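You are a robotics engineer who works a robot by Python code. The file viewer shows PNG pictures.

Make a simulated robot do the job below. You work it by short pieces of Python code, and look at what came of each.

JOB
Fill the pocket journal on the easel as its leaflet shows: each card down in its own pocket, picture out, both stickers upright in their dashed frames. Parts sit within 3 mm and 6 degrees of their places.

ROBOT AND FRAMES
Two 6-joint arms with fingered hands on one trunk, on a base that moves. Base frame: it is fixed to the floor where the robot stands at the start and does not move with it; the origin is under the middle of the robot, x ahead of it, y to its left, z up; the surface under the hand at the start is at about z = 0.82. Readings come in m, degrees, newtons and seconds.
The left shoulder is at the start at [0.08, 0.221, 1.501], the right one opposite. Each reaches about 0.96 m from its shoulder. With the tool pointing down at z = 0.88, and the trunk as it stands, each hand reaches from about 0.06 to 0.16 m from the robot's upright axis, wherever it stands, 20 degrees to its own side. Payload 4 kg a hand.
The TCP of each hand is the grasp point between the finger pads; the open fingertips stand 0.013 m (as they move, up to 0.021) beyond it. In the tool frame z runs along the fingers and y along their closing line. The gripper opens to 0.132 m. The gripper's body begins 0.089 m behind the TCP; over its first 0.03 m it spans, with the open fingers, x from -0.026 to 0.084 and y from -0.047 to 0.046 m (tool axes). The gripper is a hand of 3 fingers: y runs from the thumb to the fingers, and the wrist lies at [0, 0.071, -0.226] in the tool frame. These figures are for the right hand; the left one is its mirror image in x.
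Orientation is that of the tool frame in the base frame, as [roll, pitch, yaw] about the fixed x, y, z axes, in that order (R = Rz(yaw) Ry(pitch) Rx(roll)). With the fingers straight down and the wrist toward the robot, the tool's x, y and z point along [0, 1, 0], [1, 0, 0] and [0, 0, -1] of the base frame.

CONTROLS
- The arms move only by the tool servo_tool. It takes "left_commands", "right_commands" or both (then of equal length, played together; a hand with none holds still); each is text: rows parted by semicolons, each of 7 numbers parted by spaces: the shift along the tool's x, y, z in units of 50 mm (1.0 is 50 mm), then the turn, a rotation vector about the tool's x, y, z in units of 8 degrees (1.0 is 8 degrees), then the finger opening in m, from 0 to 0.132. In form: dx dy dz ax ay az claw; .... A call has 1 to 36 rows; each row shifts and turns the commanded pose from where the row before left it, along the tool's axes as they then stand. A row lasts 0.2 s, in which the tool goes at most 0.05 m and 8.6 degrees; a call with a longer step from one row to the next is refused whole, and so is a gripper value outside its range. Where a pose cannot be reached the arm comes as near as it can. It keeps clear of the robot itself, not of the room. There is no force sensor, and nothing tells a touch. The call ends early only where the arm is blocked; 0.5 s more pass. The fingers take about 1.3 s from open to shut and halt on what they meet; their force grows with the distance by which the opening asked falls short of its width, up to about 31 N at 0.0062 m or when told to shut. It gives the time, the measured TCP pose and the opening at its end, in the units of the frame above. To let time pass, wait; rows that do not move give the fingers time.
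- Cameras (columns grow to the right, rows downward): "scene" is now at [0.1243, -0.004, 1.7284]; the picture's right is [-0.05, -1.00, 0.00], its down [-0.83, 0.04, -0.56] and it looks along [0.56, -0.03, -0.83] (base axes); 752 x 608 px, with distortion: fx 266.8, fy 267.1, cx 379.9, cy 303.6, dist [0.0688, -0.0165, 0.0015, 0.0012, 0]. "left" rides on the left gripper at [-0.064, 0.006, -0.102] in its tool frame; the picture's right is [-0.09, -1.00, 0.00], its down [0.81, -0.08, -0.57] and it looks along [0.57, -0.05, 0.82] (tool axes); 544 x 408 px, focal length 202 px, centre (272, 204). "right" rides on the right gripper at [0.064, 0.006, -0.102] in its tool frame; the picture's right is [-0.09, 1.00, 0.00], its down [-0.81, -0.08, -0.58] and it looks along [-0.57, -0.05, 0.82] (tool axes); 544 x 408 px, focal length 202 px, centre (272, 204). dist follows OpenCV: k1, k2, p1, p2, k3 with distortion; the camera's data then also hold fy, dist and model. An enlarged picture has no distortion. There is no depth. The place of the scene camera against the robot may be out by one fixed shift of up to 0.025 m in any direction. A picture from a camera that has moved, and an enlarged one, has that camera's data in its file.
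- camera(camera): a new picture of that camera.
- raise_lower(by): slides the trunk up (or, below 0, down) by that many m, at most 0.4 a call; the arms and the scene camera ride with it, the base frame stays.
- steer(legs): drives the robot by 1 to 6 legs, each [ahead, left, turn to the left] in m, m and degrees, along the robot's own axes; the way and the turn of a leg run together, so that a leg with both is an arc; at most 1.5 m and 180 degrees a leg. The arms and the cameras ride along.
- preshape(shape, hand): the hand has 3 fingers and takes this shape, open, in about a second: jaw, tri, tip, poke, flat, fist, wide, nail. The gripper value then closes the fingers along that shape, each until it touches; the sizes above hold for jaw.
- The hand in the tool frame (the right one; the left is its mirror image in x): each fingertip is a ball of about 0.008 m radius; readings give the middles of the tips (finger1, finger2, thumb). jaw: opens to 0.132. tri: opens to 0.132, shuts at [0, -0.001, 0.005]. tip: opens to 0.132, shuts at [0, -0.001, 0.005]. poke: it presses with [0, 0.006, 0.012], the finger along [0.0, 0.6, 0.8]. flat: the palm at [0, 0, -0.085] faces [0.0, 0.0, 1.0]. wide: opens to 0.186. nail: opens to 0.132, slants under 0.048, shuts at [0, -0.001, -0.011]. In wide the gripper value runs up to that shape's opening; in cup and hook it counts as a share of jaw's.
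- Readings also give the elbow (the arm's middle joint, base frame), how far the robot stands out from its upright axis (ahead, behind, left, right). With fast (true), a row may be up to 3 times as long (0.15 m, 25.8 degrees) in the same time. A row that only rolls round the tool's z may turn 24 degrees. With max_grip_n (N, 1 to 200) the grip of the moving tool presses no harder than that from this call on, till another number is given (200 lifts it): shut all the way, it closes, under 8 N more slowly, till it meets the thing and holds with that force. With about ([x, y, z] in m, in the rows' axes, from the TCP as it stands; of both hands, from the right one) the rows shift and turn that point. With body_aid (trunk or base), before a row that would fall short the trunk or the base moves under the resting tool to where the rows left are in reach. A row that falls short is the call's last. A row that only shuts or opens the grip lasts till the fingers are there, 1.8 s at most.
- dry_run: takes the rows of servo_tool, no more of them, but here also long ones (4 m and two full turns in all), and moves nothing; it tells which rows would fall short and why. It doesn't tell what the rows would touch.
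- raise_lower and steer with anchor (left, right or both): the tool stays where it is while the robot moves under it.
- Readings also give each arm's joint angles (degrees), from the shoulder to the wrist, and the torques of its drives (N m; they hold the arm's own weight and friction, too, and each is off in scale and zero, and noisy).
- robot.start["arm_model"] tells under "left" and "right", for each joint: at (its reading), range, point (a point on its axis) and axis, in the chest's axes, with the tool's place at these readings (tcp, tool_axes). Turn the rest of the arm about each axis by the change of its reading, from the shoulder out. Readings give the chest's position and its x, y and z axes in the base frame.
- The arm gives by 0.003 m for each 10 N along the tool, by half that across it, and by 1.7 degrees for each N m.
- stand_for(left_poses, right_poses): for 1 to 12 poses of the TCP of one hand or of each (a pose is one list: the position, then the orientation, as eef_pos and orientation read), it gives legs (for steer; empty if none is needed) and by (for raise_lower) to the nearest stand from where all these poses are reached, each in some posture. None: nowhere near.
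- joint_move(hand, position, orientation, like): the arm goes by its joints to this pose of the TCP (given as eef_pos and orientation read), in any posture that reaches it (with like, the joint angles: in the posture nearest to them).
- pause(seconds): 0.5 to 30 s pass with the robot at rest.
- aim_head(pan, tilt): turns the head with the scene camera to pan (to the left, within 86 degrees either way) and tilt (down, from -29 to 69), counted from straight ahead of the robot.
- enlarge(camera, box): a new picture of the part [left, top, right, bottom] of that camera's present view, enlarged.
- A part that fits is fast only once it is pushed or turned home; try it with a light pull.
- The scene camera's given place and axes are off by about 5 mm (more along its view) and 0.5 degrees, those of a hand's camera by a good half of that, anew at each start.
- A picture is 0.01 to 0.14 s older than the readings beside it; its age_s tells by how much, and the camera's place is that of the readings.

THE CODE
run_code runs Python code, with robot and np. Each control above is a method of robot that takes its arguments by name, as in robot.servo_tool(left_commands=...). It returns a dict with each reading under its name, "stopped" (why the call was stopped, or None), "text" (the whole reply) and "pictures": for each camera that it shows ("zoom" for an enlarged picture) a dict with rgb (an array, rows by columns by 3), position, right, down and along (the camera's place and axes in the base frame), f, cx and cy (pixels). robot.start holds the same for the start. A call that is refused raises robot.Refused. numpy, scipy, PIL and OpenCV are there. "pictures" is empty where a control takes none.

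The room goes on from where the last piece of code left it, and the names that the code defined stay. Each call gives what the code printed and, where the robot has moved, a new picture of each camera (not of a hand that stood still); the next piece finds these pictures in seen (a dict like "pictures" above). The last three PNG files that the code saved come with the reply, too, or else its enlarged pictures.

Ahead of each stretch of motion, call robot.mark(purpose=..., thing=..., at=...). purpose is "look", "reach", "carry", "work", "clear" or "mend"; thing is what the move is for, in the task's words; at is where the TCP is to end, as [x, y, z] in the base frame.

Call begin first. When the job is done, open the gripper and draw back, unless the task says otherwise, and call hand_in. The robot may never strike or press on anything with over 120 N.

Request:
begin()

```text
The code runs in /workdir/runs/start0.
clock: 0.0
left_eef_pos: [0.7285, 0.2204, 0.9867]
left_orientation: [151.4, 0.0, 90.0]
left_grip_width: 0.132
left_shape: jaw
left_fingertips: [[-0.0118, 0.0731, 0.0053], [0.0123, 0.0737, 0.0052], [0.0006, -0.0749, 0.004]]
left_joint angles: [0.0, 36.5, 0.0, 59.9, 0.0, -107.6, 0.0]
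left_joint torques: [-0.07, 24.17, 0.46, 9.97, -0.12, -0.13, 0.12]
left_elbow: [0.3327, 0.2209, 1.2217]
right_eef_pos: [0.6725, -0.1746, 0.9849]
right_orientation: [-179.9, 0.1, 90.0]
right_grip_width: 0.1319
right_shape: jaw
right_fingertips: [[0.012, 0.0737, 0.0046], [-0.0114, 0.0734, 0.0048], [0.0001, -0.0744, 0.0038]]
right_joint angles: [-4.0, 58.1, 0.0, 17.6, 2.9, -115.5, 4.3]
right_joint torques: [-0.71, 22.61, -0.81, 6.79, 0.14, -1.01, 0.17]
right_elbow: [0.4161, -0.1952, 1.3348]
trunk travel left (down, up): [-0.753, 0.087]
robot x, y, heading: [0.0006, -0.0031, 0.1]
stands out: [0.807, 0.29, 0.293, 0.297]
chest position: [0.0057, -0.0017, 1.5002]
chest axes: [[1.0, 0.0, -0.0039], [0.0, 1.0, -0.0001], [0.0039, 0.0001, 1.0]]
head pan, tilt: [-2.7, 55.6]
at 0 s; pictures: scene, right, left
```

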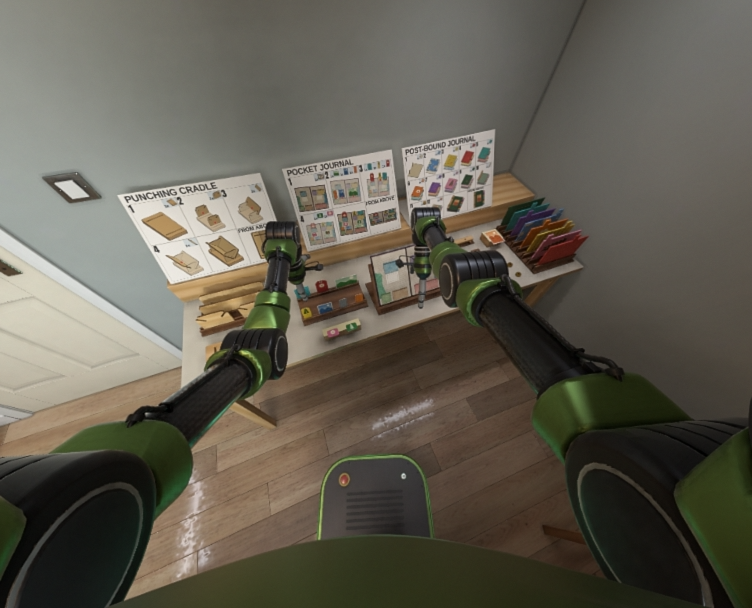

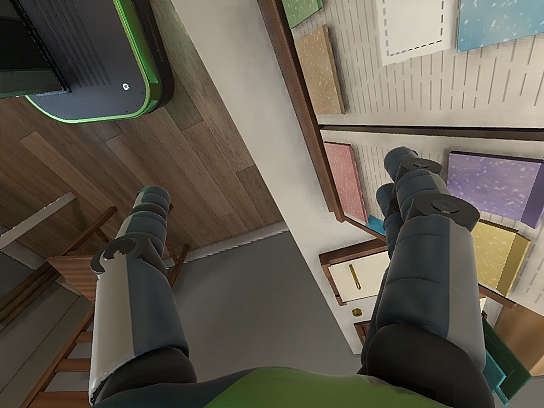

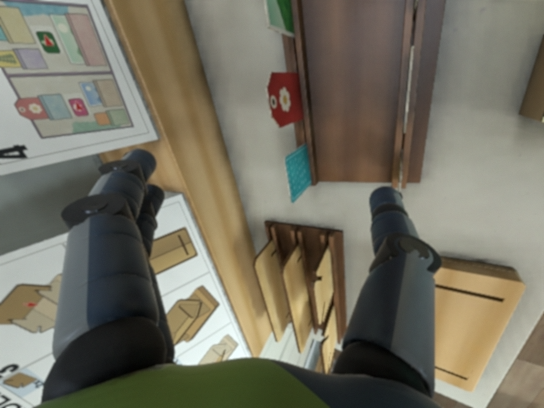

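```python
from PIL import Image
import cv2, os
def save(p,name):
    Image.fromarray(p['rgb']).save(name)
def zoom(cam,box,name):
    r=robot.enlarge(camera=cam,box=box)
    p=r['pictures']['zoom']; save(p,name); return p
z1=zoom('scene',[275,140,410,255],'z1.png')
z2=zoom('scene',[280,240,450,350],'z2.png')
print(z1['rgb'].shape,{k:v for k,v in z1.items() if k!='rgb'})
print(robot.start.keys())
print(robot.start['arm_model'])
```

```text
(605, 752, 3) {'position': array([ 0.1243, -0.004 ,  1.7284]), 'right': array([-4.760e-02, -9.989e-01,  3.000e-04]), 'down': array([-0.8264,  0.0392, -0.5618]), 'along': array([ 0.5611, -0.027 , -0.8273]), 'f': 1442.3, 'cx': 575.6, 'cy': 865.3, 'age_s': 0.047}
dict_keys(['stopped', 'text', 'clock', 'left_eef_pos', 'left_orientation', 'left_grip_width', 'left_shape', 'left_fingertips', 'left_joint angles', 'left_joint torques', 'left_elbow', 'right_eef_pos', 'right_orientation', 'right_grip_width', 'right_shape', 'right_fingertips', 'right_joint angles', 'right_joint torques', 'right_elbow', 'trunk travel left (down, up)', 'robot x, y, heading', 'stands out', 'chest position', 'chest axes', 'head pan, tilt', 'pictures', 'arm_model'])
{'left': {'at': [0.0, 36.49, 0.0, 59.94, -0.01, -107.62, -0.02], 'range': [[-107.0, 107.0], [-66.0, 124.0], [0.0, 0.0], [2.0, 147.0], [-164.0, 164.0], [-115.0, 115.0], [-172.0, 172.0]], 'point': [[0.0737, 0.2206, 0.1041], [0.0741, 0.2206, 0.0005], [0.1414, 0.2206, -0.0897], [0.3287, 0.2207, -0.2774], [0.4418, 0.2207, -0.3024], [0.6728, 0.2206, -0.2755], [0.6595, 0.2207, -0.3442]], 'axis': [[-0.0039, -0.0001, 1.0], [0.0, -1.0, -0.0001], [0.0, 0.0, 0.0], [0.0, -1.0, -0.0001], [-0.9933, 0.0001, -0.116], [0.0, -1.0, -0.0003], [0.1902, -0.0003, 0.9818]], 'slides': [False, False, False, False, False, False, False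], 'tcp': [0.7205, 0.2207, -0.507], 'tool_axes': [[0.0003, 1.0, 0.0002], [0.8743, -0.0004, 0.4854], [0.4854, 0.0, -0.8743]]}, 'right': {'at': [-4.03, 58.1, 0.0, 17.65, 2.86, -115.53, 4.32], 'range': [[-107.0, 107.0], [-66.0, 124.0], [0.0, 0.0], [2.0, 147.0], [-164.0, 164.0], [-115.0, 115.0], [-172.0, 172.0]], 'point': [[0.0737, -0.221, 0.104], [0.0741, -0.221, 0.0004], [0.1696, -0.2143, -0.0587], [0.4123, -0.1972, -0.1642], [0.5091, -0.1904, -0.2275], [0.7342, -0.1746, -0.2839], [0.6895, -0.1746, -0.3378]], 'axis': [[0.0039, 0.0001, -1.0], [0.0702, -0.9975, 0.0001], [0.0, 0.0, 0.0], [0.0702, -0.9975, 0.0001], [0.9678, 0.0681, -0.2423], [0.0581, -0.9971, -0.0482], [-0.6381, 0.0001, -0.7699]], 'slides': [False, False, False, False, False, False, False], 'tcp': [0.6648, -0.1746, -0.5099], 'tool_axes': [[0.0, 1.0, 0.0001], [1.0, 0.0, 0.0061], [0.0061, 0.0001, -1.0]]}}
at 0 s; pictures: z1.png, z2.png
```

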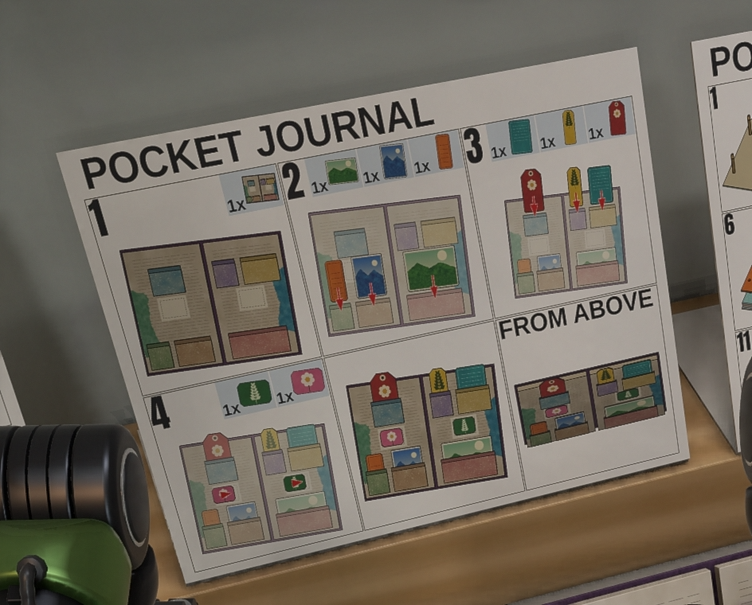

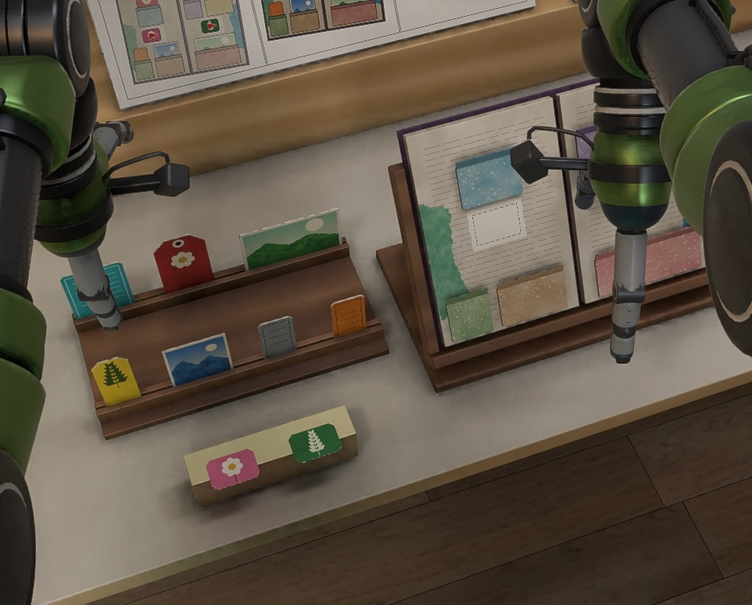

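```python
z3=zoom('scene',[322,155,400,205],'z3.png')
z4=zoom('scene',[298,200,372,250],'z4.png')
z5=zoom('scene',[290,270,375,345],'z5.png')
```

```text
at 0 s; pictures: z3.png, z4.png, z5.png
```

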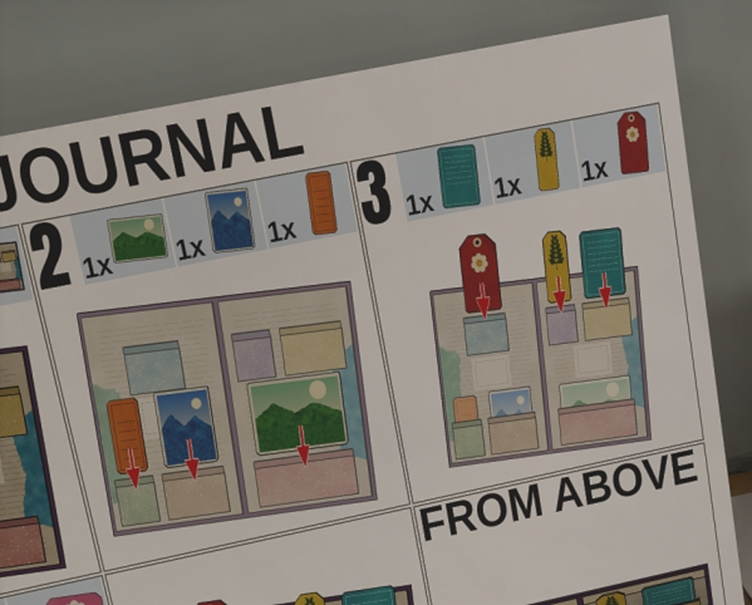

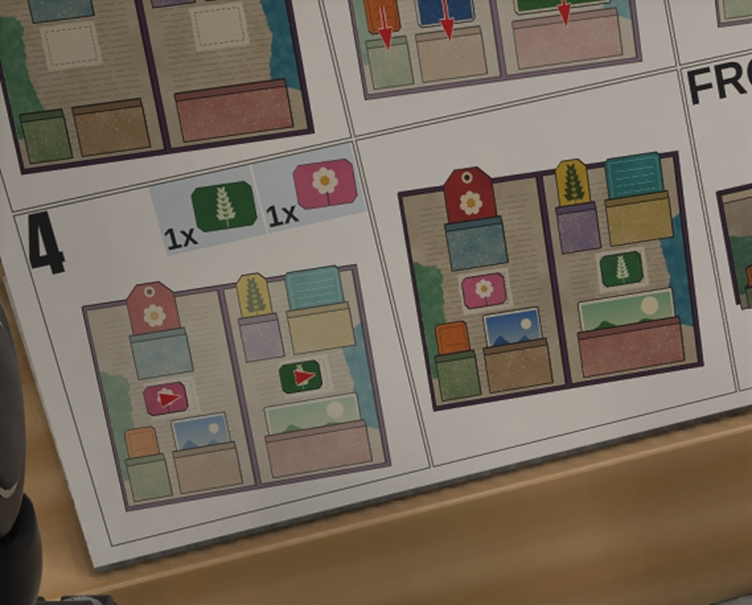

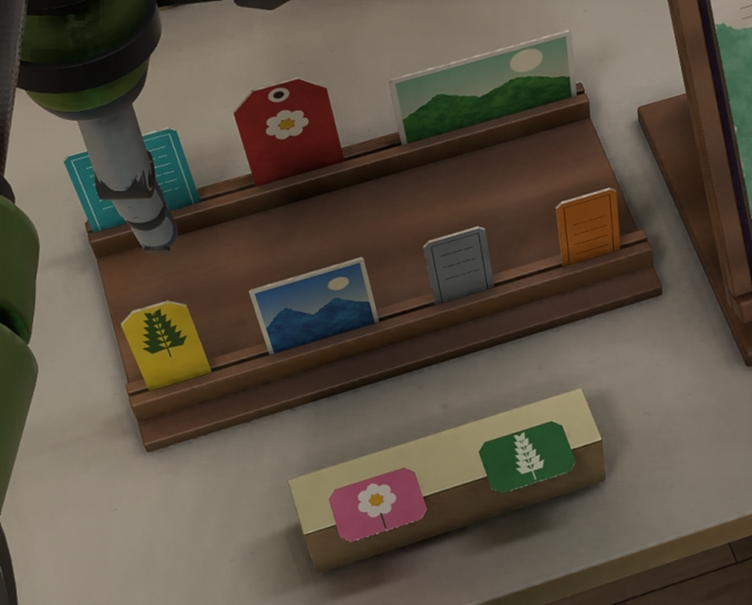

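```python
z6=zoom('scene',[360,240,440,315],'z6.png')
z7=zoom('right',[250,0,544,280],'z7.png')
z8=zoom('left',[240,0,544,230],'z8.png')
for k,p in robot.start['pictures'].items(): print(k,{a:b for a,b in p.items() if a!='rgb'})
```

```text
scene {'position': array([ 0.1243, -0.004 ,  1.7284]), 'right': array([-4.760e-02, -9.989e-01,  3.000e-04]), 'down': array([-0.8264,  0.0392, -0.5618]), 'along': array([ 0.5611, -0.027 , -0.8273]), 'f': 266.8, 'cx': 379.9, 'cy': 303.6, 'fy': 267.1, 'dist': array([ 0.0688, -0.0165,  0.0015,  0.0012,  0.    ]), 'model': 'radial', 'age_s': 0.047}
right {'position': array([ 0.6786, -0.1111,  1.0859]), 'right': array([ 0.9957, -0.0926, -0.0033]), 'down': array([-0.0738, -0.8143,  0.5758]), 'along': array([-0.056 , -0.5731, -0.8176]), 'f': 201.8, 'cx': 272.0, 'cy': 204.0, 'age_s': 0.048}
left {'position': array([0.6856, 0.1575, 1.0783]), 'right': array([-0.874 , -0.0916, -0.4772]), 'down': array([-0.3417,  0.8141,  0.4695]), 'along': array([ 0.3454,  0.5734, -0.7429]), 'f': 201.8, 'cx': 272.0, 'cy': 204.0, 'age_s': 0.045}
at 0 s; pictures: z6.png, z7.png, z8.png
```

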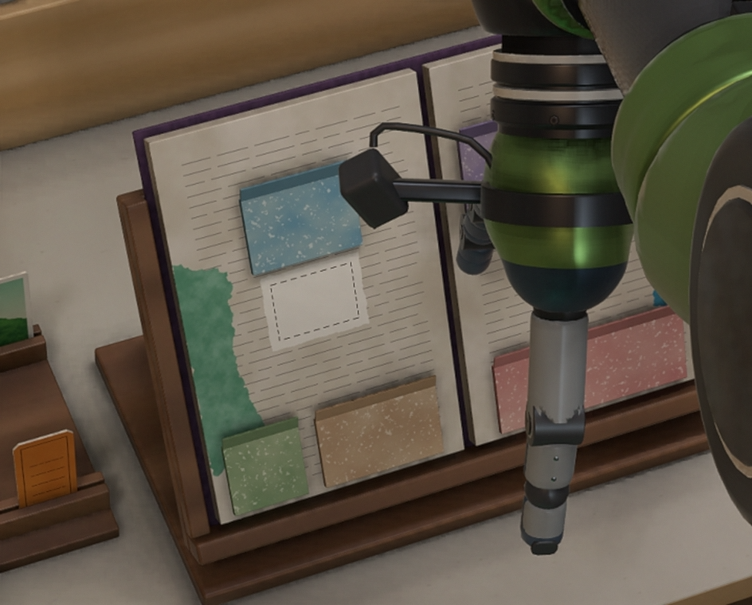

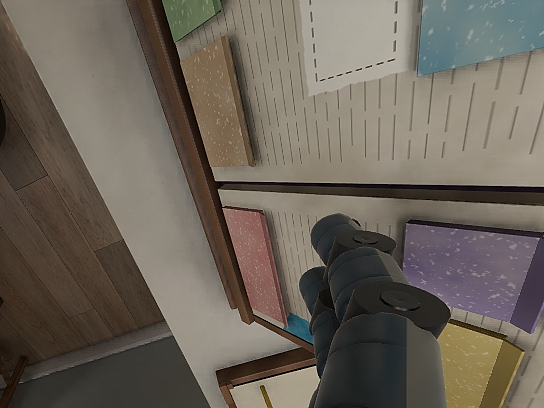

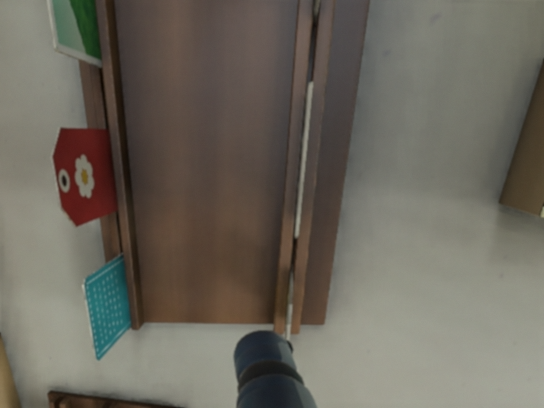

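```python
from scipy.spatial.transform import Rotation as Rot
from scipy.optimize import least_squares
np.set_printoptions(precision=4,suppress=True,linewidth=160)
def ray(p,u,v):
    if 'dist' in p:
        K=np.array([[p['f'],0,p['cx']],[0,p['fy'],p['cy']],[0,0,1]])
        x,y=cv2.undistortPoints(np.array([[[u,v]]],float),K,np.array(p['dist']))[0,0]
    else:
        x,y=(u-p['cx'])/p['f'],(v-p['cy'])/p['f']
    d=x*p['right']+y*p['down']+p['along']
    return np.array(p['position']),d/np.linalg.norm(d)
def proj(p,X):
    X=np.atleast_2d(X)-p['position']
    c=np.stack([X@p['right'],X@p['down'],X@p['along']],1)
    if 'dist' in p:
        K=np.array([[p['f'],0,p['cx']],[0,p['fy'],p['cy']],[0,0,1]])
        return cv2.projectPoints(c,np.zeros(3),np.zeros(3),K,np.array(p['dist']))[0][:,0]
    return np.stack([p['cx']+p['f']*c[:,0]/c[:,2],p['cy']+p['f']*c[:,1]/c[:,2]],1)
def onplane(p,u,v,P0,n):
    o,d=ray(p,u,v); n=np.array(n,float)
    return o+d*((np.array(P0)-o)@n)/(d@n)
def onz(p,u,v,z): return onplane(p,u,v,[0,0,z],[0,0,1])
def tri(obs):
    A=np.zeros((3,3));b=np.zeros(3);rs=[]
    for p,u,v in obs:
        o,d=ray(p,u,v);M=np.eye(3)-np.outer(d,d);A+=M;b+=M@o;rs.append((o,M))
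    X=np.linalg.solve(A,b)
    return X,[round(float(np.linalg.norm(M@(X-o)))*1000,1) for o,M in rs]
# table edge
print(onz(z2,78,603,.82),onz(z2,752,368,.82))
for nm,uv in dict(rackFL=(146,450),rackFR=(661,294)).items(): print(nm,onz(z5,*uv,.82))
print('tri rack FL',tri([(z5,143,441),(z8,324,323)]))
print('teal TL',tri([(z5,66,158),(z8,97,359)]))
print('teal TR',tri([(z5,175,129),(z8,83,283)]))
print('green TL',tri([(z5,390,79),(z8,54,48)]))
print('red hole',tri([(z5,278,95),(z8,64,181)]))
print('red flower',tri([(z5,287,124),(z8,84,176)]))
print('frame BR',tri([(z6,360,318),(z7,317,82)]))
print('brown TR',tri([(z6,435,376),(z7,250,166)]))
print('brown TL',tri([(z6,315,408),(z7,226,36)]))
print('pink TL',tri([(z6,492,355),(z7,260,211)]))
print('purple TL',tri([(z6,459,128),(z7,544,232)]))
print('blue BR',tri([(z6,362,246),(z7,418,74)]))
z9=zoom('scene',[315,310,370,345],'z9.png')
z10=zoom('right',[290,10,380,110],'z10.png')
z11=zoom('right',[440,140,544,300],'z11.png')
```

```text
[0.4998 0.2702 0.82  ] [ 0.697  -0.3144  0.82  ]
rackFL [0.6505 0.2651 0.82  ]
rackFR [0.7289 0.0154 0.82  ]
tri rack FL (array([0.6345, 0.2489, 0.8521]), [8.3, 8.3])
teal TL (array([0.7466, 0.2836, 0.9145]), [10.4, 10.4])
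teal TR (array([0.75  , 0.2292, 0.9347]), [7.7, 7.7])
green TL (array([0.7671, 0.1385, 0.9451]), [4.6, 4.6])
red hole (array([0.7343, 0.1758, 0.9833]), [2.8, 2.8])
red flower (array([0.7432, 0.1782, 0.9515]), [2.7, 2.7])
frame BR (array([ 0.7288, -0.1058,  0.9826]), [8.2, 8.2])
brown TR (array([ 0.7154, -0.1353,  0.9612]), [3.7, 3.7])
brown TL (array([ 0.7129, -0.0877,  0.9367]), [9.7, 9.7])
pink TL (array([ 0.7213, -0.157 ,  0.9652]), [0.8, 0.8])
purple TL (array([ 0.8338, -0.162 ,  0.9826]), [11.6, 11.6])
blue BR (array([ 0.7425, -0.1062,  1.0089]), [9.8, 9.8])
at 0 s; pictures: z9.png, z10.png, z11.png
```

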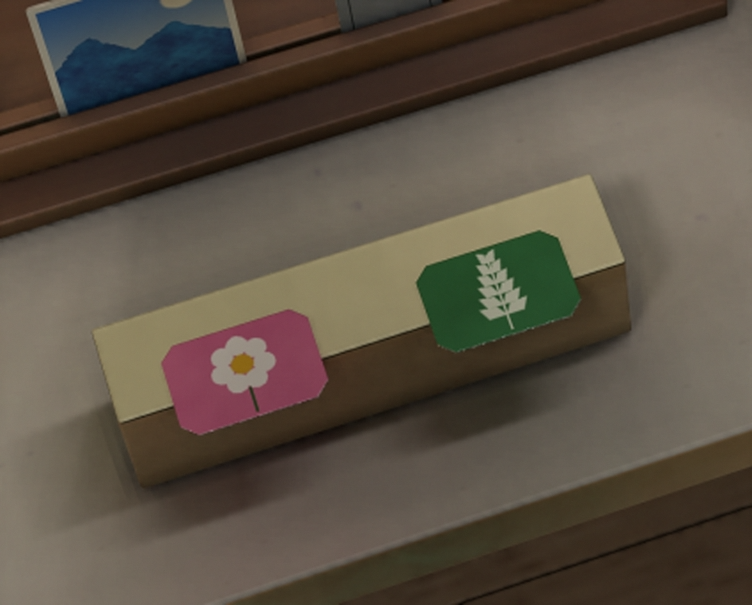

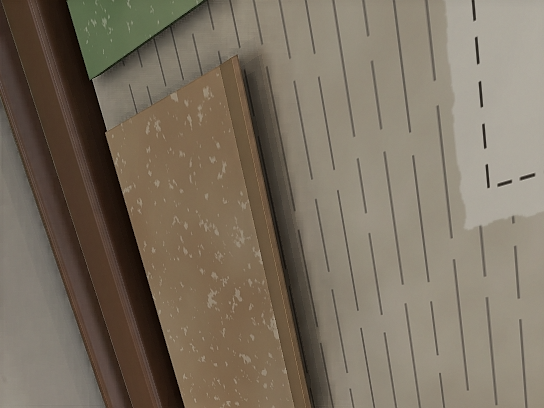

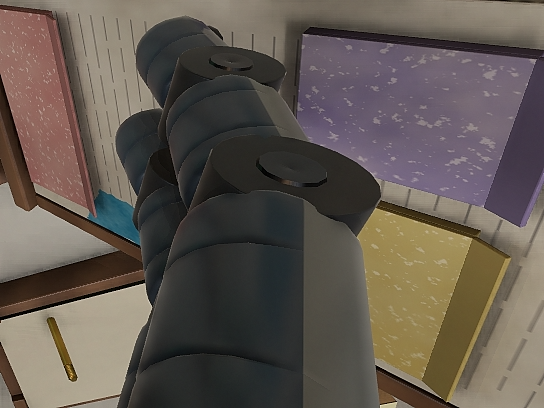

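```python
from PIL import ImageDraw
def Rof(o): return Rot.from_euler('xyz',o,degrees=True).as_matrix()
def pose(r,h): return np.array(r[h+'_eef_pos']),Rof(r[h+'_orientation'])
def tips(r,h):
    p,R=pose(r,h); return p+np.array(r[h+'_fingertips'])@R.T
S=robot.start
for h in('left','right'): print(h,tips(S,h))
def overlay(p,pts,name,rad=None,scale=1,lines=None):
    im=Image.fromarray(p['rgb']).resize((p['rgb'].shape[1]*scale,p['rgb'].shape[0]*scale),Image.BICUBIC);d=ImageDraw.Draw(im)
    for X in pts:
        u,v=(proj(p,X)[0]+.5)*scale-.5
        r=3 if rad is None else scale*rad*p['f']/((np.array(X)-p['position'])@p['along'])
        d.ellipse([u-r,v-r,u+r,v+r],outline=(255,0,0))
    for L in (lines or []):
        uv=(proj(p,np.array(L))+.5)*scale-.5
        d.line([tuple(x) for x in uv],fill=(255,0,255))
    im.save(name)
za=robot.enlarge(camera='scene',box=[395,270,445,315])['pictures']['zoom']
zb=robot.enlarge(camera='scene',box=[280,255,330,305])['pictures']['zoom']
overlay(za,tips(S,'right'),'a.png',.008)
overlay(zb,tips(S,'left'),'b.png',.008)
overlay(S['pictures']['right'],tips(S,'right'),'c.png',.008,2)
print(za['f'],zb['f'])
print(proj(za,tips(S,'right')),proj(zb,tips(S,'left')))
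```

```text
left [[0.7952 0.2086 1.017 ]
 [0.7957 0.2327 1.0174]
 [0.6647 0.221  0.9473]]
right [[ 0.7462 -0.1626  0.9802]
 [ 0.7459 -0.186   0.98  ]
 [ 0.5981 -0.1745  0.9812]]
3595.7 3243.4
[[312.9306  82.8734]
 [399.0864  80.9554]
 [434.3372 539.0365]] [[454.0239  93.1435]
 [371.8919  93.9304]
 [418.7721 592.0943]]
at 0 s; pictures: a.png, b.png, c.png
```

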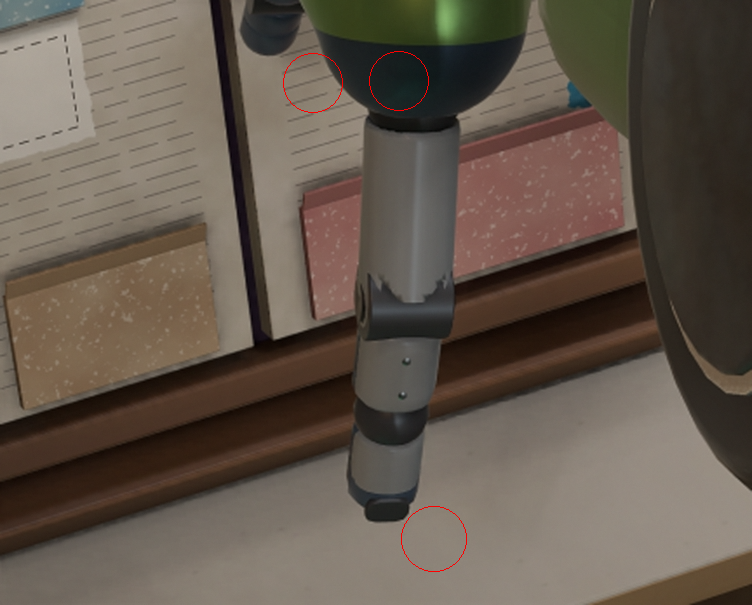

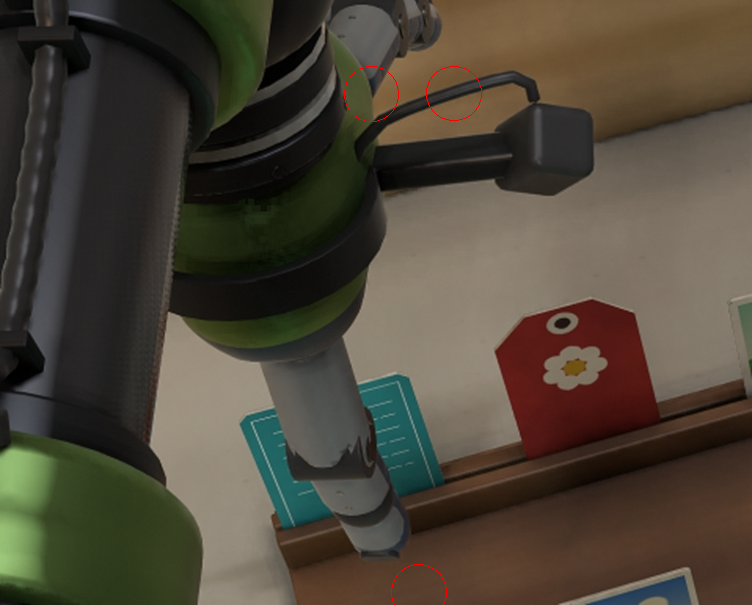

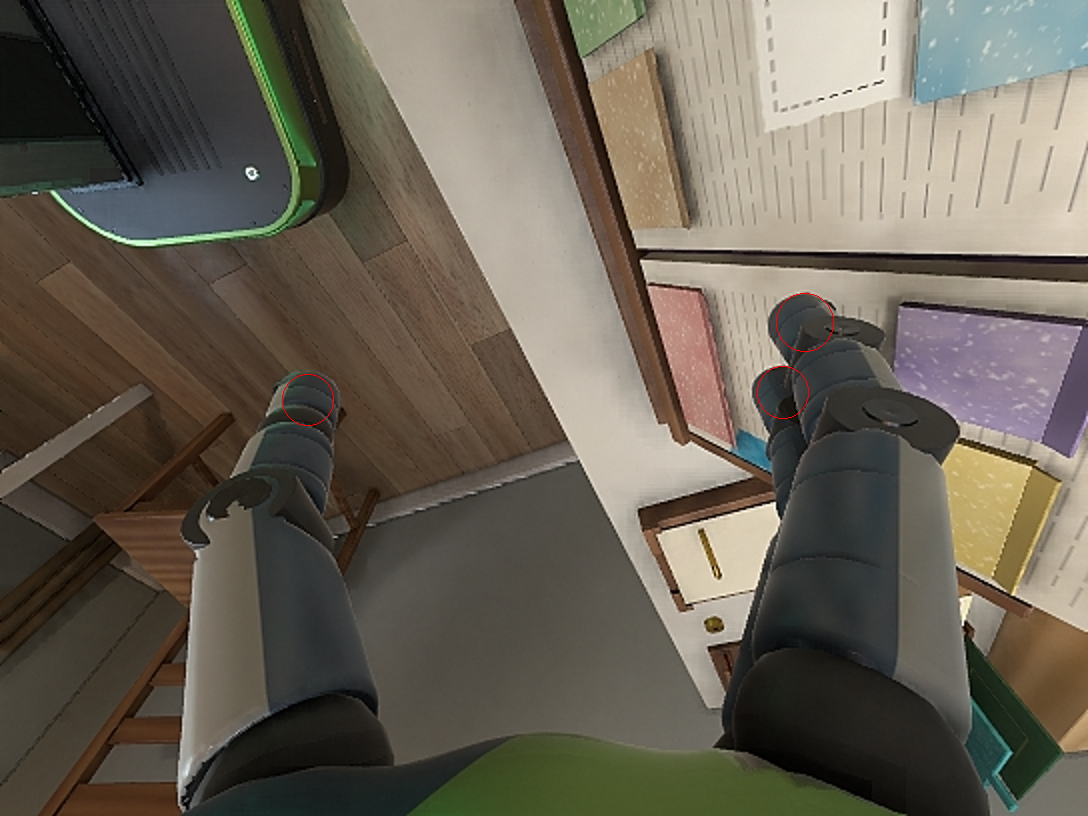

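```python
def adj(p,dp,dr):
    q=dict(p); Rm=Rot.from_rotvec(dr).as_matrix()
    q['position']=p['position']+dp
    for k in('right','down','along'): q[k]=Rm@p[k]
    return q
pairs={'fBR':[(z6,360,318),(z10,489,187)],'fTR':[(z6,350,262),(z7,394,63)],'blBR':[(z6,362,246),(z7,418,74)],
'brTL':[(z6,315,408),(z10,237,56)],'brBL':[(z6,324,487),(z10,106,132)],'grBR':[(z6,308,495),(z10,89,80)],'brTR':[(z6,435,376),(z7,252,166)],
'pkTL':[(z6,492,355),(z7,261,211)],'puTL':[(z6,459,128),(z11,544,58)],
'tealTL':[(z5,66,158),(z8,97,359)],'tealTR':[(z5,175,129),(z8,83,283)],'hole':[(z5,278,95),(z8,64,181)],'flower':[(z5,287,124),(z8,84,176)],'grTL':[(z5,390,79),(z8,54,48)],'rackFL':[(z5,143,441),(z8,324,323)]}
del pairs['puTL']
known=[(za,tips(S,'right')[2],(383,484)),(za,tips(S,'right')[0],(270,27)),(zb,tips(S,'left')[2],(380,527))]
def res(x):
    r=[]
    for k,(a,b) in pairs.items():
        X,e=tri([(adj(a[0],x[:3],x[3:]),a[1],a[2]),b]); 
        o1,d1=ray(adj(a[0],x[:3],x[3:]),a[1],a[2]);o2,d2=ray(*b);n=np.cross(d1,d2);n/=np.linalg.norm(n)
        r.append((o1-o2)@n/.003)
    for p,X,uv in known:
        r+=list((proj(adj(p,x[:3],x[3:]),X)[0]-uv)/6)
    r+=list(x[:3]/.015)+list(x[3:]/np.radians(.5))
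    return np.array(r)
so=least_squares(res,np.zeros(6));print(so.x[:3],np.degrees(so.x[3:]),res(so.x).round(1))
SC=so.x
def sc(p): return adj(p,SC[:3],SC[3:])
PT={}
for k,(a,b) in pairs.items():
    PT[k],e=tri([(sc(a[0]),a[1],a[2]),b]);print(k,PT[k],e)
print(onz(sc(z2),78,603,.82),onz(sc(z2),752,368,.82))
```

```text
[-0.0108 -0.0098 -0.0019] [-0.3193  0.4197  0.2722] [ 0.1  0.8  0.2  0.7  0.8  0.6  0.  -1.  -0.1 -1.1 -0.2 -0.2  0.1  0.4 -0.2 -0.9 -0.3 -0.1 -0.   0.5 -0.7 -0.7 -0.1 -0.6  0.8  0.5]
fBR [ 0.7463 -0.1143  0.9388] [0.2, 0.2]
fTR [ 0.7621 -0.1103  0.9596] [1.2, 1.2]
blBR [ 0.7627 -0.1145  0.9707] [0.3, 0.3]
brTL [ 0.7156 -0.0931  0.9103] [1.0, 1.0]
brBL [ 0.698  -0.0983  0.8703] [1.2, 1.2]
grBR [ 0.6949 -0.0901  0.8685] [0.8, 0.8]
brTR [ 0.7322 -0.1504  0.9111] [0.1, 0.1]
pkTL [ 0.7399 -0.1767  0.9148] [1.5, 1.5]
tealTL [0.745  0.2843 0.8975] [0.1, 0.1]
tealTR [0.7598 0.2351 0.8998] [1.6, 1.6]
hole [0.7804 0.187  0.8963] [0.4, 0.4]
flower [0.7796 0.1863 0.8743] [0.3, 0.3]
grTL [0.7969 0.1343 0.8861] [0.1, 0.1]
rackFL [0.6287 0.2501 0.8265] [0.6, 0.6]
[0.4785 0.2553 0.82  ] [ 0.6783 -0.3251  0.82  ]
at 0 s; pictures: none, as the robot has not moved
```

```python
AM=robot.start['arm_model']
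JI=[0,1,3,4,5,6]
def fk(h,q,links=False):
    m=AM[h];R=np.eye(3);t=np.zeros(3);P=[]
    for i in JI:
        a=np.array(m['axis'][i]);a=a/np.linalg.norm(a);p=np.array(m['point'][i])
        P.append(R@p+t)
        Ri=Rot.from_rotvec(a*np.radians(q[i]-m['at'][i])).as_matrix()
        t=R@(p-Ri@p)+t;R=R@Ri
    T=R@np.array(m['tcp'])+t;A=R@np.array(m['tool_axes']).T
    return (T,A,P) if links else (T,A)
def chest(r): return np.array(r['chest position']),np.array(r['chest axes']).T
def ik(h,p,R,ch,q0):
    c,C=ch;pl=C.T@(p-c);Rl=C.T@R
    rg=np.array(AM[h]['range'])[JI]
    def f(x):
        q=np.zeros(7);q[JI]=x;T,A=fk(h,q)
        return np.r_[(T-pl)*1000,np.degrees(Rot.from_matrix(A@Rl.T).as_rotvec())*3]
    x0=np.clip(np.array(q0)[JI],rg[:,0]+.01,rg[:,1]-.01)
    s=least_squares(f,x0,bounds=(rg[:,0],rg[:,1]),xtol=1e-6,ftol=1e-6)
    q=np.zeros(7);q[JI]=s.x
    return q,np.linalg.norm(s.fun)
for h in('left','right'):
    T,A=fk(h,S[h+'_joint angles']);c,C=chest(S);print(c+C@T,S[h+'_eef_pos'])
# page orientation from the right camera lines
def lineplane(p,a,b):
    n=np.cross(ray(p,*a)[1],ray(p,*b)[1]);return n/np.linalg.norm(n)
def vp(ls):
    N=np.array(ls);w,v=np.linalg.eigh(N.T@N);return v[:,0]*np.sign(v[:,0]@[1,1,1]),w
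hor=[lineplane(z7,(160,0),(250,305)),lineplane(z7,(304,0),(317,82)),lineplane(z7,(398,0),(394,63)),lineplane(z7,(422,0),(418,74)),lineplane(z7,(226,36),(252,166))]
print(vp(hor))
ver=[lineplane(z7,(217,182),(544,187)),lineplane(z7,(418,74),(544,49)),lineplane(z7,(317,82),(394,63)),lineplane(z10,(89,80),(205,2))]
print(vp(ver))
zc=robot.enlarge(camera='right',box=[360,0,544,140])['pictures']['zoom'];save(zc,'a.png')
zd=robot.enlarge(camera='right',box=[260,0,400,140])['pictures']['zoom'];save(zd,'b.png')
ze=robot.enlarge(camera='right',box=[440,200,544,320])['pictures']['zoom'];save(ze,'c.png')
```

```text
[0.7242 0.2189 0.9902] [0.7285, 0.2204, 0.9867]
[ 0.6683 -0.1765  0.9875] [0.6725, -0.1746, 0.9849]
(array([-0.317 ,  0.9483, -0.0156]), array([0.0053, 0.1809, 4.8138]))
(array([0.4964, 0.136 , 0.8574]), array([0.001 , 0.1625, 3.8364]))
at 0 s; pictures: a.png, b.png, c.png
```

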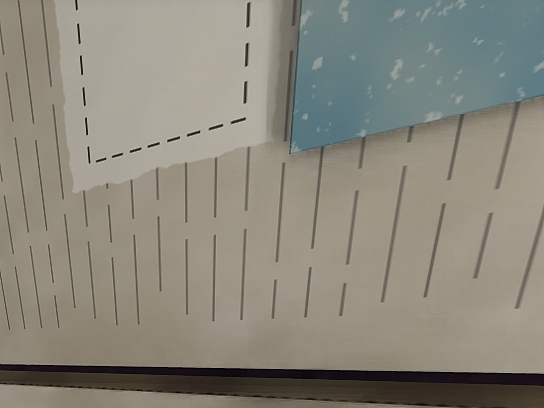

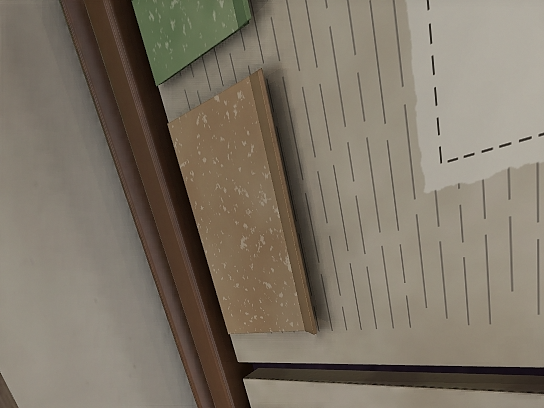

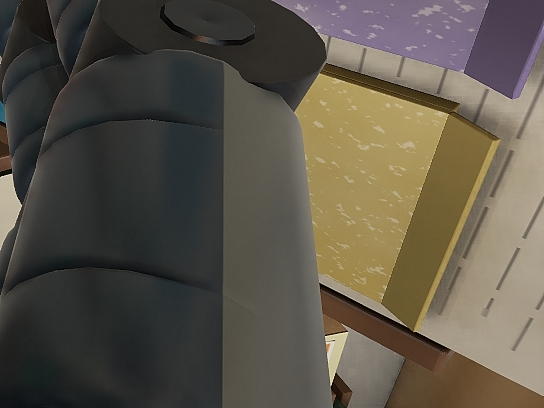

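```python
def frame(yaw,tilt):
    y=np.radians(yaw);t=np.radians(tilt)
    n=np.array([np.cos(y),np.sin(y),0]);u=np.array([np.sin(y),-np.cos(y),0]);v=n*np.cos(t)+np.array([0,0,np.sin(t)])
    return np.stack([u,v,np.cross(u,v)],1)
PG=frame(18.5,60);P0=PT['fBR']
def pg(p,u,v,w=0): return (PG.T@(onplane(p,u,v,P0+PG[:,2]*w,PG[:,2])-P0))*1000
s6=sc(z6)
for k,uv in dict(fTL=(269,285),fTR=(350,262),fBR=(360,318),fBL=(279,341),pgTL=(146,141),pgTR=(413,68),pgBL=(218,523),pgBR=(463,450),bookTL=(133,131)).items(): print(k,pg(s6,*uv))
for k,uv in dict(blBL=(253,276),blBR=(362,246),blTL=(241,203),brTL=(316,420),brTR=(437,388),brBL=(324,487),brBR=(443,451),grTL=(223,449),grTR=(297,428),grBL=(233,517),grBR=(308,495),pkTL=(494,367),pkBL=(502,434),pkBR=(688,377),pkTR=(684,318)).items(): print(k,pg(s6,*uv,.004))
print('right cam')
for k,(p,u,v) in dict(fBR=(zc,89,162),fTR=(zc,247,119)).items(): print(k,pg(p,u,v))
for k,(p,u,v) in dict(blBR=(zc,291,153),brBL=(zd,167,123),brBR=(zd,229,333),brTL=(zd,248,76),brTR=(zd,304,331),puBL=(z11,303,35),puTL=(z11,517,58),puTR=(z11,484,207),yTL=(ze,449,112),yTR=(ze,381,303)).items(): print(k,pg(p,u,v,.004))
# rack
s5=sc(z5);s9=sc(z9)
RK=frame(18.5,90)
def rk(p,u,v,X): return onplane(p,u,v,X,RK[:,2])
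X=PT['flower']
for k,uv in dict(tealTL=(66,158),tealTR=(175,129),tealBL=(91,232),tealBR=(200,201),redSL=(235,111),redSR=(327,87),redT1=(252,92),redT2=(301,79),redBL=(256,185),redBR=(343,159),grTL=(390,79),grTR=(570,31),grBL=(403,144),grBR=(577,97)).items():
    Y=rk(s5,*uv,X);print(k,Y,(RK.T@(Y-X)*1000).round(1))
for z in(.84,.86,.88):
    A=[onz(s9,*uv,z) for uv in[(93,331),(589,176),(625,263),(122,421)]]
    print(z,A,np.linalg.norm(A[0]-A[1]),np.linalg.norm(A[1]-A[2]))
print(onz(s9,141,487,.82),onz(s9,630,331,.82))
```

```text
fTL [-40.9358  28.9763  -0.    ]
fTR [-0.8171 28.6074  0.    ]
fBR [-0.2133  0.1298 -0.    ]
fBL [-40.8668   0.7454  -0.    ]
pgTL [-84.4761 110.1312   0.    ]
pgTR [ 42.5315 109.8868   0.    ]
pgBL [-86.2074 -80.8952  -0.    ]
pgBR [ 41.5882 -83.238    0.    ]
bookTL [-89.2968 116.0135  -0.    ]
blBL [-48.7713  37.0601   4.    ]
blBR [ 4.7445 36.1901  4.    ]
blTL [-48.2754  72.2201   4.    ]
brTL [-30.8703 -41.9343   4.    ]
brTR [ 31.2292 -44.6624   4.    ]
brBL [-32.5517 -77.4344   4.    ]
brBR [ 29.7839 -78.2619   4.    ]
grTL [-77.8779 -42.0805   4.    ]
grTR [-40.7212 -43.007    4.    ]
grBL [-79.411 -78.085   4.   ]
grBR [-41.086  -78.9618   4.    ]
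pkTL [ 61.455  -42.9308   4.    ]
pkBL [ 61.2222 -79.1289   4.    ]
pkBR [163.2102 -80.0967   4.    ]
pkTR [163.6097 -48.009    4.    ]
right cam
fBR [ 0.0316 -0.33    0.    ]
fTR [ 0.5078 27.3744 -0.    ]
blBR [ 5.9613 35.6479  4.    ]
brBL [-29.5843 -77.1694   4.    ]
brBR [ 30.6063 -77.2653   4.    ]
brTL [-29.2924 -42.631    4.    ]
brTR [ 31.1495 -43.2712   4.    ]
puBL [57.9924 35.2877  4.    ]
puTL [57.9242 67.6941  4.    ]
puTR [94.5892 69.7543  4.    ]
yTL [104.1595  69.6341   4.    ]
yTR [165.1385  69.3471   4.    ]
tealTL [0.7465 0.285  0.8955] [-104.1   21.2   -0. ]
tealTR [0.7632 0.2352 0.8941] [-51.6  19.8  -0. ]
tealBL [0.7455 0.288  0.835 ] [-107.3  -39.3   -0. ]
tealBR [0.7631 0.2355 0.8344] [-51.9 -39.9   0. ]
redSL [0.7726 0.2071 0.8948] [-21.9  20.5  -0. ]
redSR [0.7871 0.1637 0.8933] [23.8 18.9 -0. ]
redT1 [0.7759 0.1972 0.905 ] [-11.5  30.7   0. ]
redT2 [0.7836 0.1743 0.9044] [12.6 30.1 -0. ]
redBL [0.7722 0.2081 0.8342] [-23.  -40.1  -0. ]
redBR [0.7867 0.1648 0.8347] [ 22.6 -39.6   0. ]
grTL [0.7969 0.1344 0.8859] [54.7 11.6 -0. ]
grTR [0.8267 0.0453 0.8834] [148.7   9.1   0. ]
grBL [0.7968 0.1348 0.8327] [ 54.3 -41.6  -0. ]
grBR [0.8268 0.0451 0.8296] [148.8 -44.7  -0. ]
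0.84 [array([0.5974, 0.1771, 0.84  ]), array([0.6412, 0.0421, 0.84  ]), array([0.6129, 0.0321, 0.84  ]), array([0.5696, 0.1672, 0.84  ])] 0.14200810049027426 0.030039536095012746
0.86 [array([0.5864, 0.1728, 0.86  ]), array([0.6293, 0.0408, 0.86  ]), array([0.6016, 0.031 , 0.86  ]), array([0.5593, 0.1632, 0.86  ])] 0.13880430876794836 0.029361825339418966
0.88 [array([0.5755, 0.1685, 0.88  ]), array([0.6174, 0.0395, 0.88  ]), array([0.5903, 0.03  , 0.88  ]), array([0.549 , 0.1591, 0.88  ])] 0.13560051704562248 0.028684114583825075
[0.5597 0.1647 0.82  ] [0.6024 0.0318 0.82  ]
at 0 s; pictures: none, as the robot has not moved
```

```python
YAW=18.5
A_=np.array([np.cos(np.radians(YAW)),np.sin(np.radians(YAW)),0]);B_=np.array([-A_[1],A_[0],0]);Z_=np.array([0,0,1.])
def ab(X): return np.array([X@A_,X@B_,X[2]])
def xy(a,b,z): return a*A_+b*B_+z*Z_
print('ledge',ab(onz(sc(z2),190,178,.82)),ab(onz(sc(z2),395,128,.82)))
ss=sc(S['pictures']['scene'])
print('base front',onz(ss,377,456,.2),onz(ss,377,456,.3),'leg',ab(onz(ss,272,426,0)),ab(onz(ss,528,305,0)))
Xf=xy(.693,0,.87)
for k,uv in dict(yL=(122,322),yR=(193,310),yT=(157,302),blL=(250,291),blR=(364,257),orL=(556,203),orR=(617,188),orB=(590,260)).items(): print(k,ab(rk(s5,*uv,Xf)))
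for k,uv in dict(pL=(170,390),pR=(320,350),pT=(233,324),pB=(255,418),gL=(425,310),gR=(570,268),gT=(485,246),gB=(511,337)).items(): print(k,ab(onz(s9,*uv,.861)))
def Rcard(opt,lean=0,beta=0):
    # lean: top of the card away from the robot
    l=np.radians(lean);z=-(Z_*np.cos(l)+A_*np.sin(l));y=(A_*np.cos(l)-Z_*np.sin(l))*(1 if opt==1 else -1)
    return np.stack([np.cross(y,z),y,z],1)@Rot.from_euler('y',beta,degrees=True).as_matrix()
def chest_at(a,b,dz,head=YAW):
    return xy(a,b,1.5+dz),Rot.from_euler('z',head,degrees=True).as_matrix()
T=[((.798,.008,.89),0),((.693,.015,.89),0),((.798,-.17,.88),0),((.693,-.205,.88),0),((.798,.008,1.0),0),((.655,-.457,.95),8),((.655,-.285,.95),8),((.715,-.48,1.06),8),((.715,-.48,1.11),8),((.715,-.32,1.07),8)]
def margin(h,q):
    rg=np.array(AM[h]['range'])[JI];return np.min(np.minimum(q[JI]-rg[:,0],rg[:,1]-q[JI]))
import time
t0=time.time();out=[]
for h,opt,q0s in[('left',2,[[0,30,0,60,0,-50,150],[0,30,0,60,0,-50,-150]]),('left',1,[[0,40,0,30,0,-100,0]])]:
  for q0 in q0s:
    for beta in(0,-20,20):
      for a0 in(.12,.22):
        for b0 in(-.15,-.28,-.4):
          for dz in ((-.1,) if opt==2 else (.08,)):
            ch=chest_at(a0,b0,dz);m=1e9;Q=[]
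            for p,l in T:
                q,e=ik(h,xy(*p),Rcard(opt,l,beta),ch,q0);Q.append(q)
                m=min(m,margin(h,q) if e<1 else -e)
                if m<-1:break
            out.append((round(m,1),h,opt,q0[6],beta,a0,b0,dz))
for o in sorted(out,reverse=True)[:15]:print(o)
print(time.time()-t0)
```

```text
ledge [ 0.9415 -0.1045  0.82  ] [ 0.9336 -0.3212  0.82  ]
base front [ 0.2366 -0.0138  0.2   ] [ 0.2285 -0.0138  0.3   ] leg [0.5991 0.4256 0.    ] [ 0.7668 -1.5252 -0.    ]
yL [0.693  0.027  0.9006]
yR [ 0.693  -0.0041  0.8936]
yT [0.693  0.0094 0.9077]
blL [ 0.693  -0.0309  0.895 ]
blR [ 0.693  -0.0848  0.8947]
orL [ 0.693  -0.1783  0.8916]
orR [ 0.693  -0.2088  0.8889]
orB [ 0.693  -0.1919  0.8362]
pL [ 0.586  -0.0369  0.861 ]
pR [ 0.5835 -0.0771  0.861 ]
pT [ 0.5992 -0.0576  0.861 ]
pB [ 0.5701 -0.0556  0.861 ]
gL [ 0.5851 -0.1067  0.861 ]
gR [ 0.5836 -0.147   0.861 ]
gT [ 0.5982 -0.1276  0.861 ]
gB [ 0.5692 -0.1257  0.861 ]
(np.float64(-1.4), 'left', 2, -150, 0, 0.12, -0.15, -0.1)
(np.float64(-3.4), 'left', 2, 150, 20, 0.12, -0.4, -0.1)
(np.float64(-4.1), 'left', 2, -150, 0, 0.22, -0.15, -0.1)
(np.float64(-6.1), 'left', 2, 150, 20, 0.22, -0.4, -0.1)
(np.float64(-6.6), 'left', 2, 150, -20, 0.22, -0.28, -0.1)
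(np.float64(-8.0), 'left', 2, -150, 20, 0.22, -0.15, -0.1)
(np.float64(-10.6), 'left', 2, 150, -20, 0.12, -0.28, -0.1)
(np.float64(-11.0), 'left', 2, -150, -20, 0.12, -0.15, -0.1)
(np.float64(-11.8), 'left', 2, -150, 20, 0.12, -0.15, -0.1)
(np.float64(-12.9), 'left', 1, 0, 0, 0.22, -0.15, 0.08)
(np.float64(-13.2), 'left', 1, 0, 0, 0.22, -0.28, 0.08)
(np.float64(-14.7), 'left', 2, -150, -20, 0.22, -0.15, -0.1)
(np.float64(-15.4), 'left', 2, 150, 0, 0.12, -0.4, -0.1)
(np.float64(-15.8), 'left', 2, 150, 0, 0.22, -0.4, -0.1)
(np.float64(-16.6), 'left', 1, 0, 20, 0.22, -0.28, 0.08)
3.0362493991851807
at 0 s; pictures: none, as the robot has not moved
```

```python
def ikf(h,p,R,ch,q0,it=40):
    # unbounded, damped Newton
    c,C=ch;pl=C.T@(p-c);Rl=C.T@R;q=np.array(q0,float);m=AM[h]
    for _ in range(it):
        Rr=np.eye(3);t=np.zeros(3);ax=[];P=[]
        for i in JI:
            a=np.array(m['axis'][i]);a=a/np.linalg.norm(a);pp=np.array(m['point'][i])
            P.append(Rr@pp+t);ax.append(Rr@a)
            Ri=cv2.Rodrigues(a*np.radians(q[i]-m['at'][i]))[0]
            t=Rr@(pp-Ri@pp)+t;Rr=Rr@Ri
        T=Rr@np.array(m['tcp'])+t;A=Rr@np.array(m['tool_axes']).T
        e=np.r_[pl-T,.2*cv2.Rodrigues(Rl@A.T)[0].ravel()]
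        if np.linalg.norm(e)<2e-4:break
        ax=np.array(ax);J=np.r_[np.cross(ax,T-np.array(P)).T,.2*ax.T]
        d=J.T@np.linalg.solve(J@J.T+1e-4*np.eye(6),e);d*=min(1,.4/np.abs(d).max())
        q[JI]+=np.degrees(d)
    return q,np.linalg.norm(e)*1000
for a0,b0,dz,opt,q0 in[(.15,-.3,-.1,2,[0,30,0,60,0,-50,180]),(.22,-.15,-.1,2,[0,30,0,60,0,-50,180]),(.15,-.3,.085,1,[0,40,0,30,0,-100,0])]:
    print(a0,b0,dz,opt)
    for p,l in T:
        q,e=ikf('left',xy(*p),Rcard(opt,l,0),chest_at(a0,b0,dz),q0);print(p,q.round(0),round(e,1))
```

```text
0.15 -0.3 -0.1 2
(0.798, 0.008, 0.89) [ 10.  21.   0.  84.   7. -65. 170.] 0.0
(0.693, 0.015, 0.89) [ 13.   6.   0. 105.   9. -72. 167.] 0.0
(0.798, -0.17, 0.88) [-10.  21.   0.  82.  -7. -64. 191.] 0.0
(0.693, -0.205, 0.88) [-18.   6.   0. 102. -12. -70. 198.] 0.0
(0.798, 0.008, 1.0) [ 10.  26.   0.  95.   6. -82. 171.] 0.0
(0.655, -0.457, 0.95) [-44.  29.   0.  83. -21. -88. 220.] 0.0
(0.655, -0.285, 0.95) [-28.  14.   0. 106. -14. -91. 204.] 0.1
(0.715, -0.48, 1.06) [-42.  44.   0.  76. -21. -94. 215.] 0.0
(0.715, -0.48, 1.11) [ -42.   48.    0.   78.  -21. -100.  213.] 0.0
(0.715, -0.32, 1.07) [ -28.   32.    0.  100.  -15. -103.  201.] 0.0
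0.22 -0.15 -0.1 2
(0.798, 0.008, 0.89) [ -8.  10.   0.  99.  -6. -70. 188.] 0.2
(0.693, 0.015, 0.89) [-10.  -6.   0. 117.  -6. -72. 189.] 0.1
(0.798, -0.17, 0.88) [-29.  18.   0.  86. -19. -69. 210.] 0.0
(0.693, -0.205, 0.88) [-40.   8.   0. 100. -25. -77. 219.] 0.0
(0.798, 0.008, 1.0) [ -8.  16.   0. 111.  -5. -87. 187.] 0.0
(0.655, -0.457, 0.95) [-59.  41.   0.  61. -27. -85. 237.] 0.0
(0.655, -0.285, 0.95) [-48.  19.   0.  98. -23. -94. 221.] 0.0
(0.715, -0.48, 1.06) [-55.  56.   0.  52. -26. -88. 232.] 0.0
(0.715, -0.48, 1.11) [-55.  59.   0.  54. -26. -94. 229.] 0.0
(0.715, -0.32, 1.07) [ -46.   36.    0.   92.  -23. -103.  215.] 0.0
0.15 -0.3 0.085 1
(0.798, 0.008, 0.89) [   8.   39.    0.   30.   -5. -106.   -7.] 71.6
(0.693, 0.015, 0.89) [ 10.  43.   0.  12.  -6. -95.  -8.] 0.5
(0.798, -0.17, 0.88) [  -8.   39.    0.   30.    5. -105.    8.] 77.0
(0.693, -0.205, 0.88) [-13.  45.   0.   8.   8. -92.  10.] 14.4
(0.798, 0.008, 1.0) [   8.   50.    0.   23.   -5. -112.   -8.] 23.2
(0.655, -0.457, 0.95) [ -35.   43.    0.   29.   26. -110.   35.] 50.4
(0.655, -0.285, 0.95) [ -21.   38.    0.   33.   17. -116.   22.] 0.1
(0.715, -0.48, 1.06) [ -34.   53.    0.   29.   26. -118.   38.] 53.1
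(0.715, -0.48, 1.11) [ -34.   69.    0.    1.   25. -109.   33.] 39.4
(0.715, -0.32, 1.07) [ -22.   48.    0.   35.   21. -127.   28.] 0.0
at 0 s; pictures: none, as the robot has not moved
```

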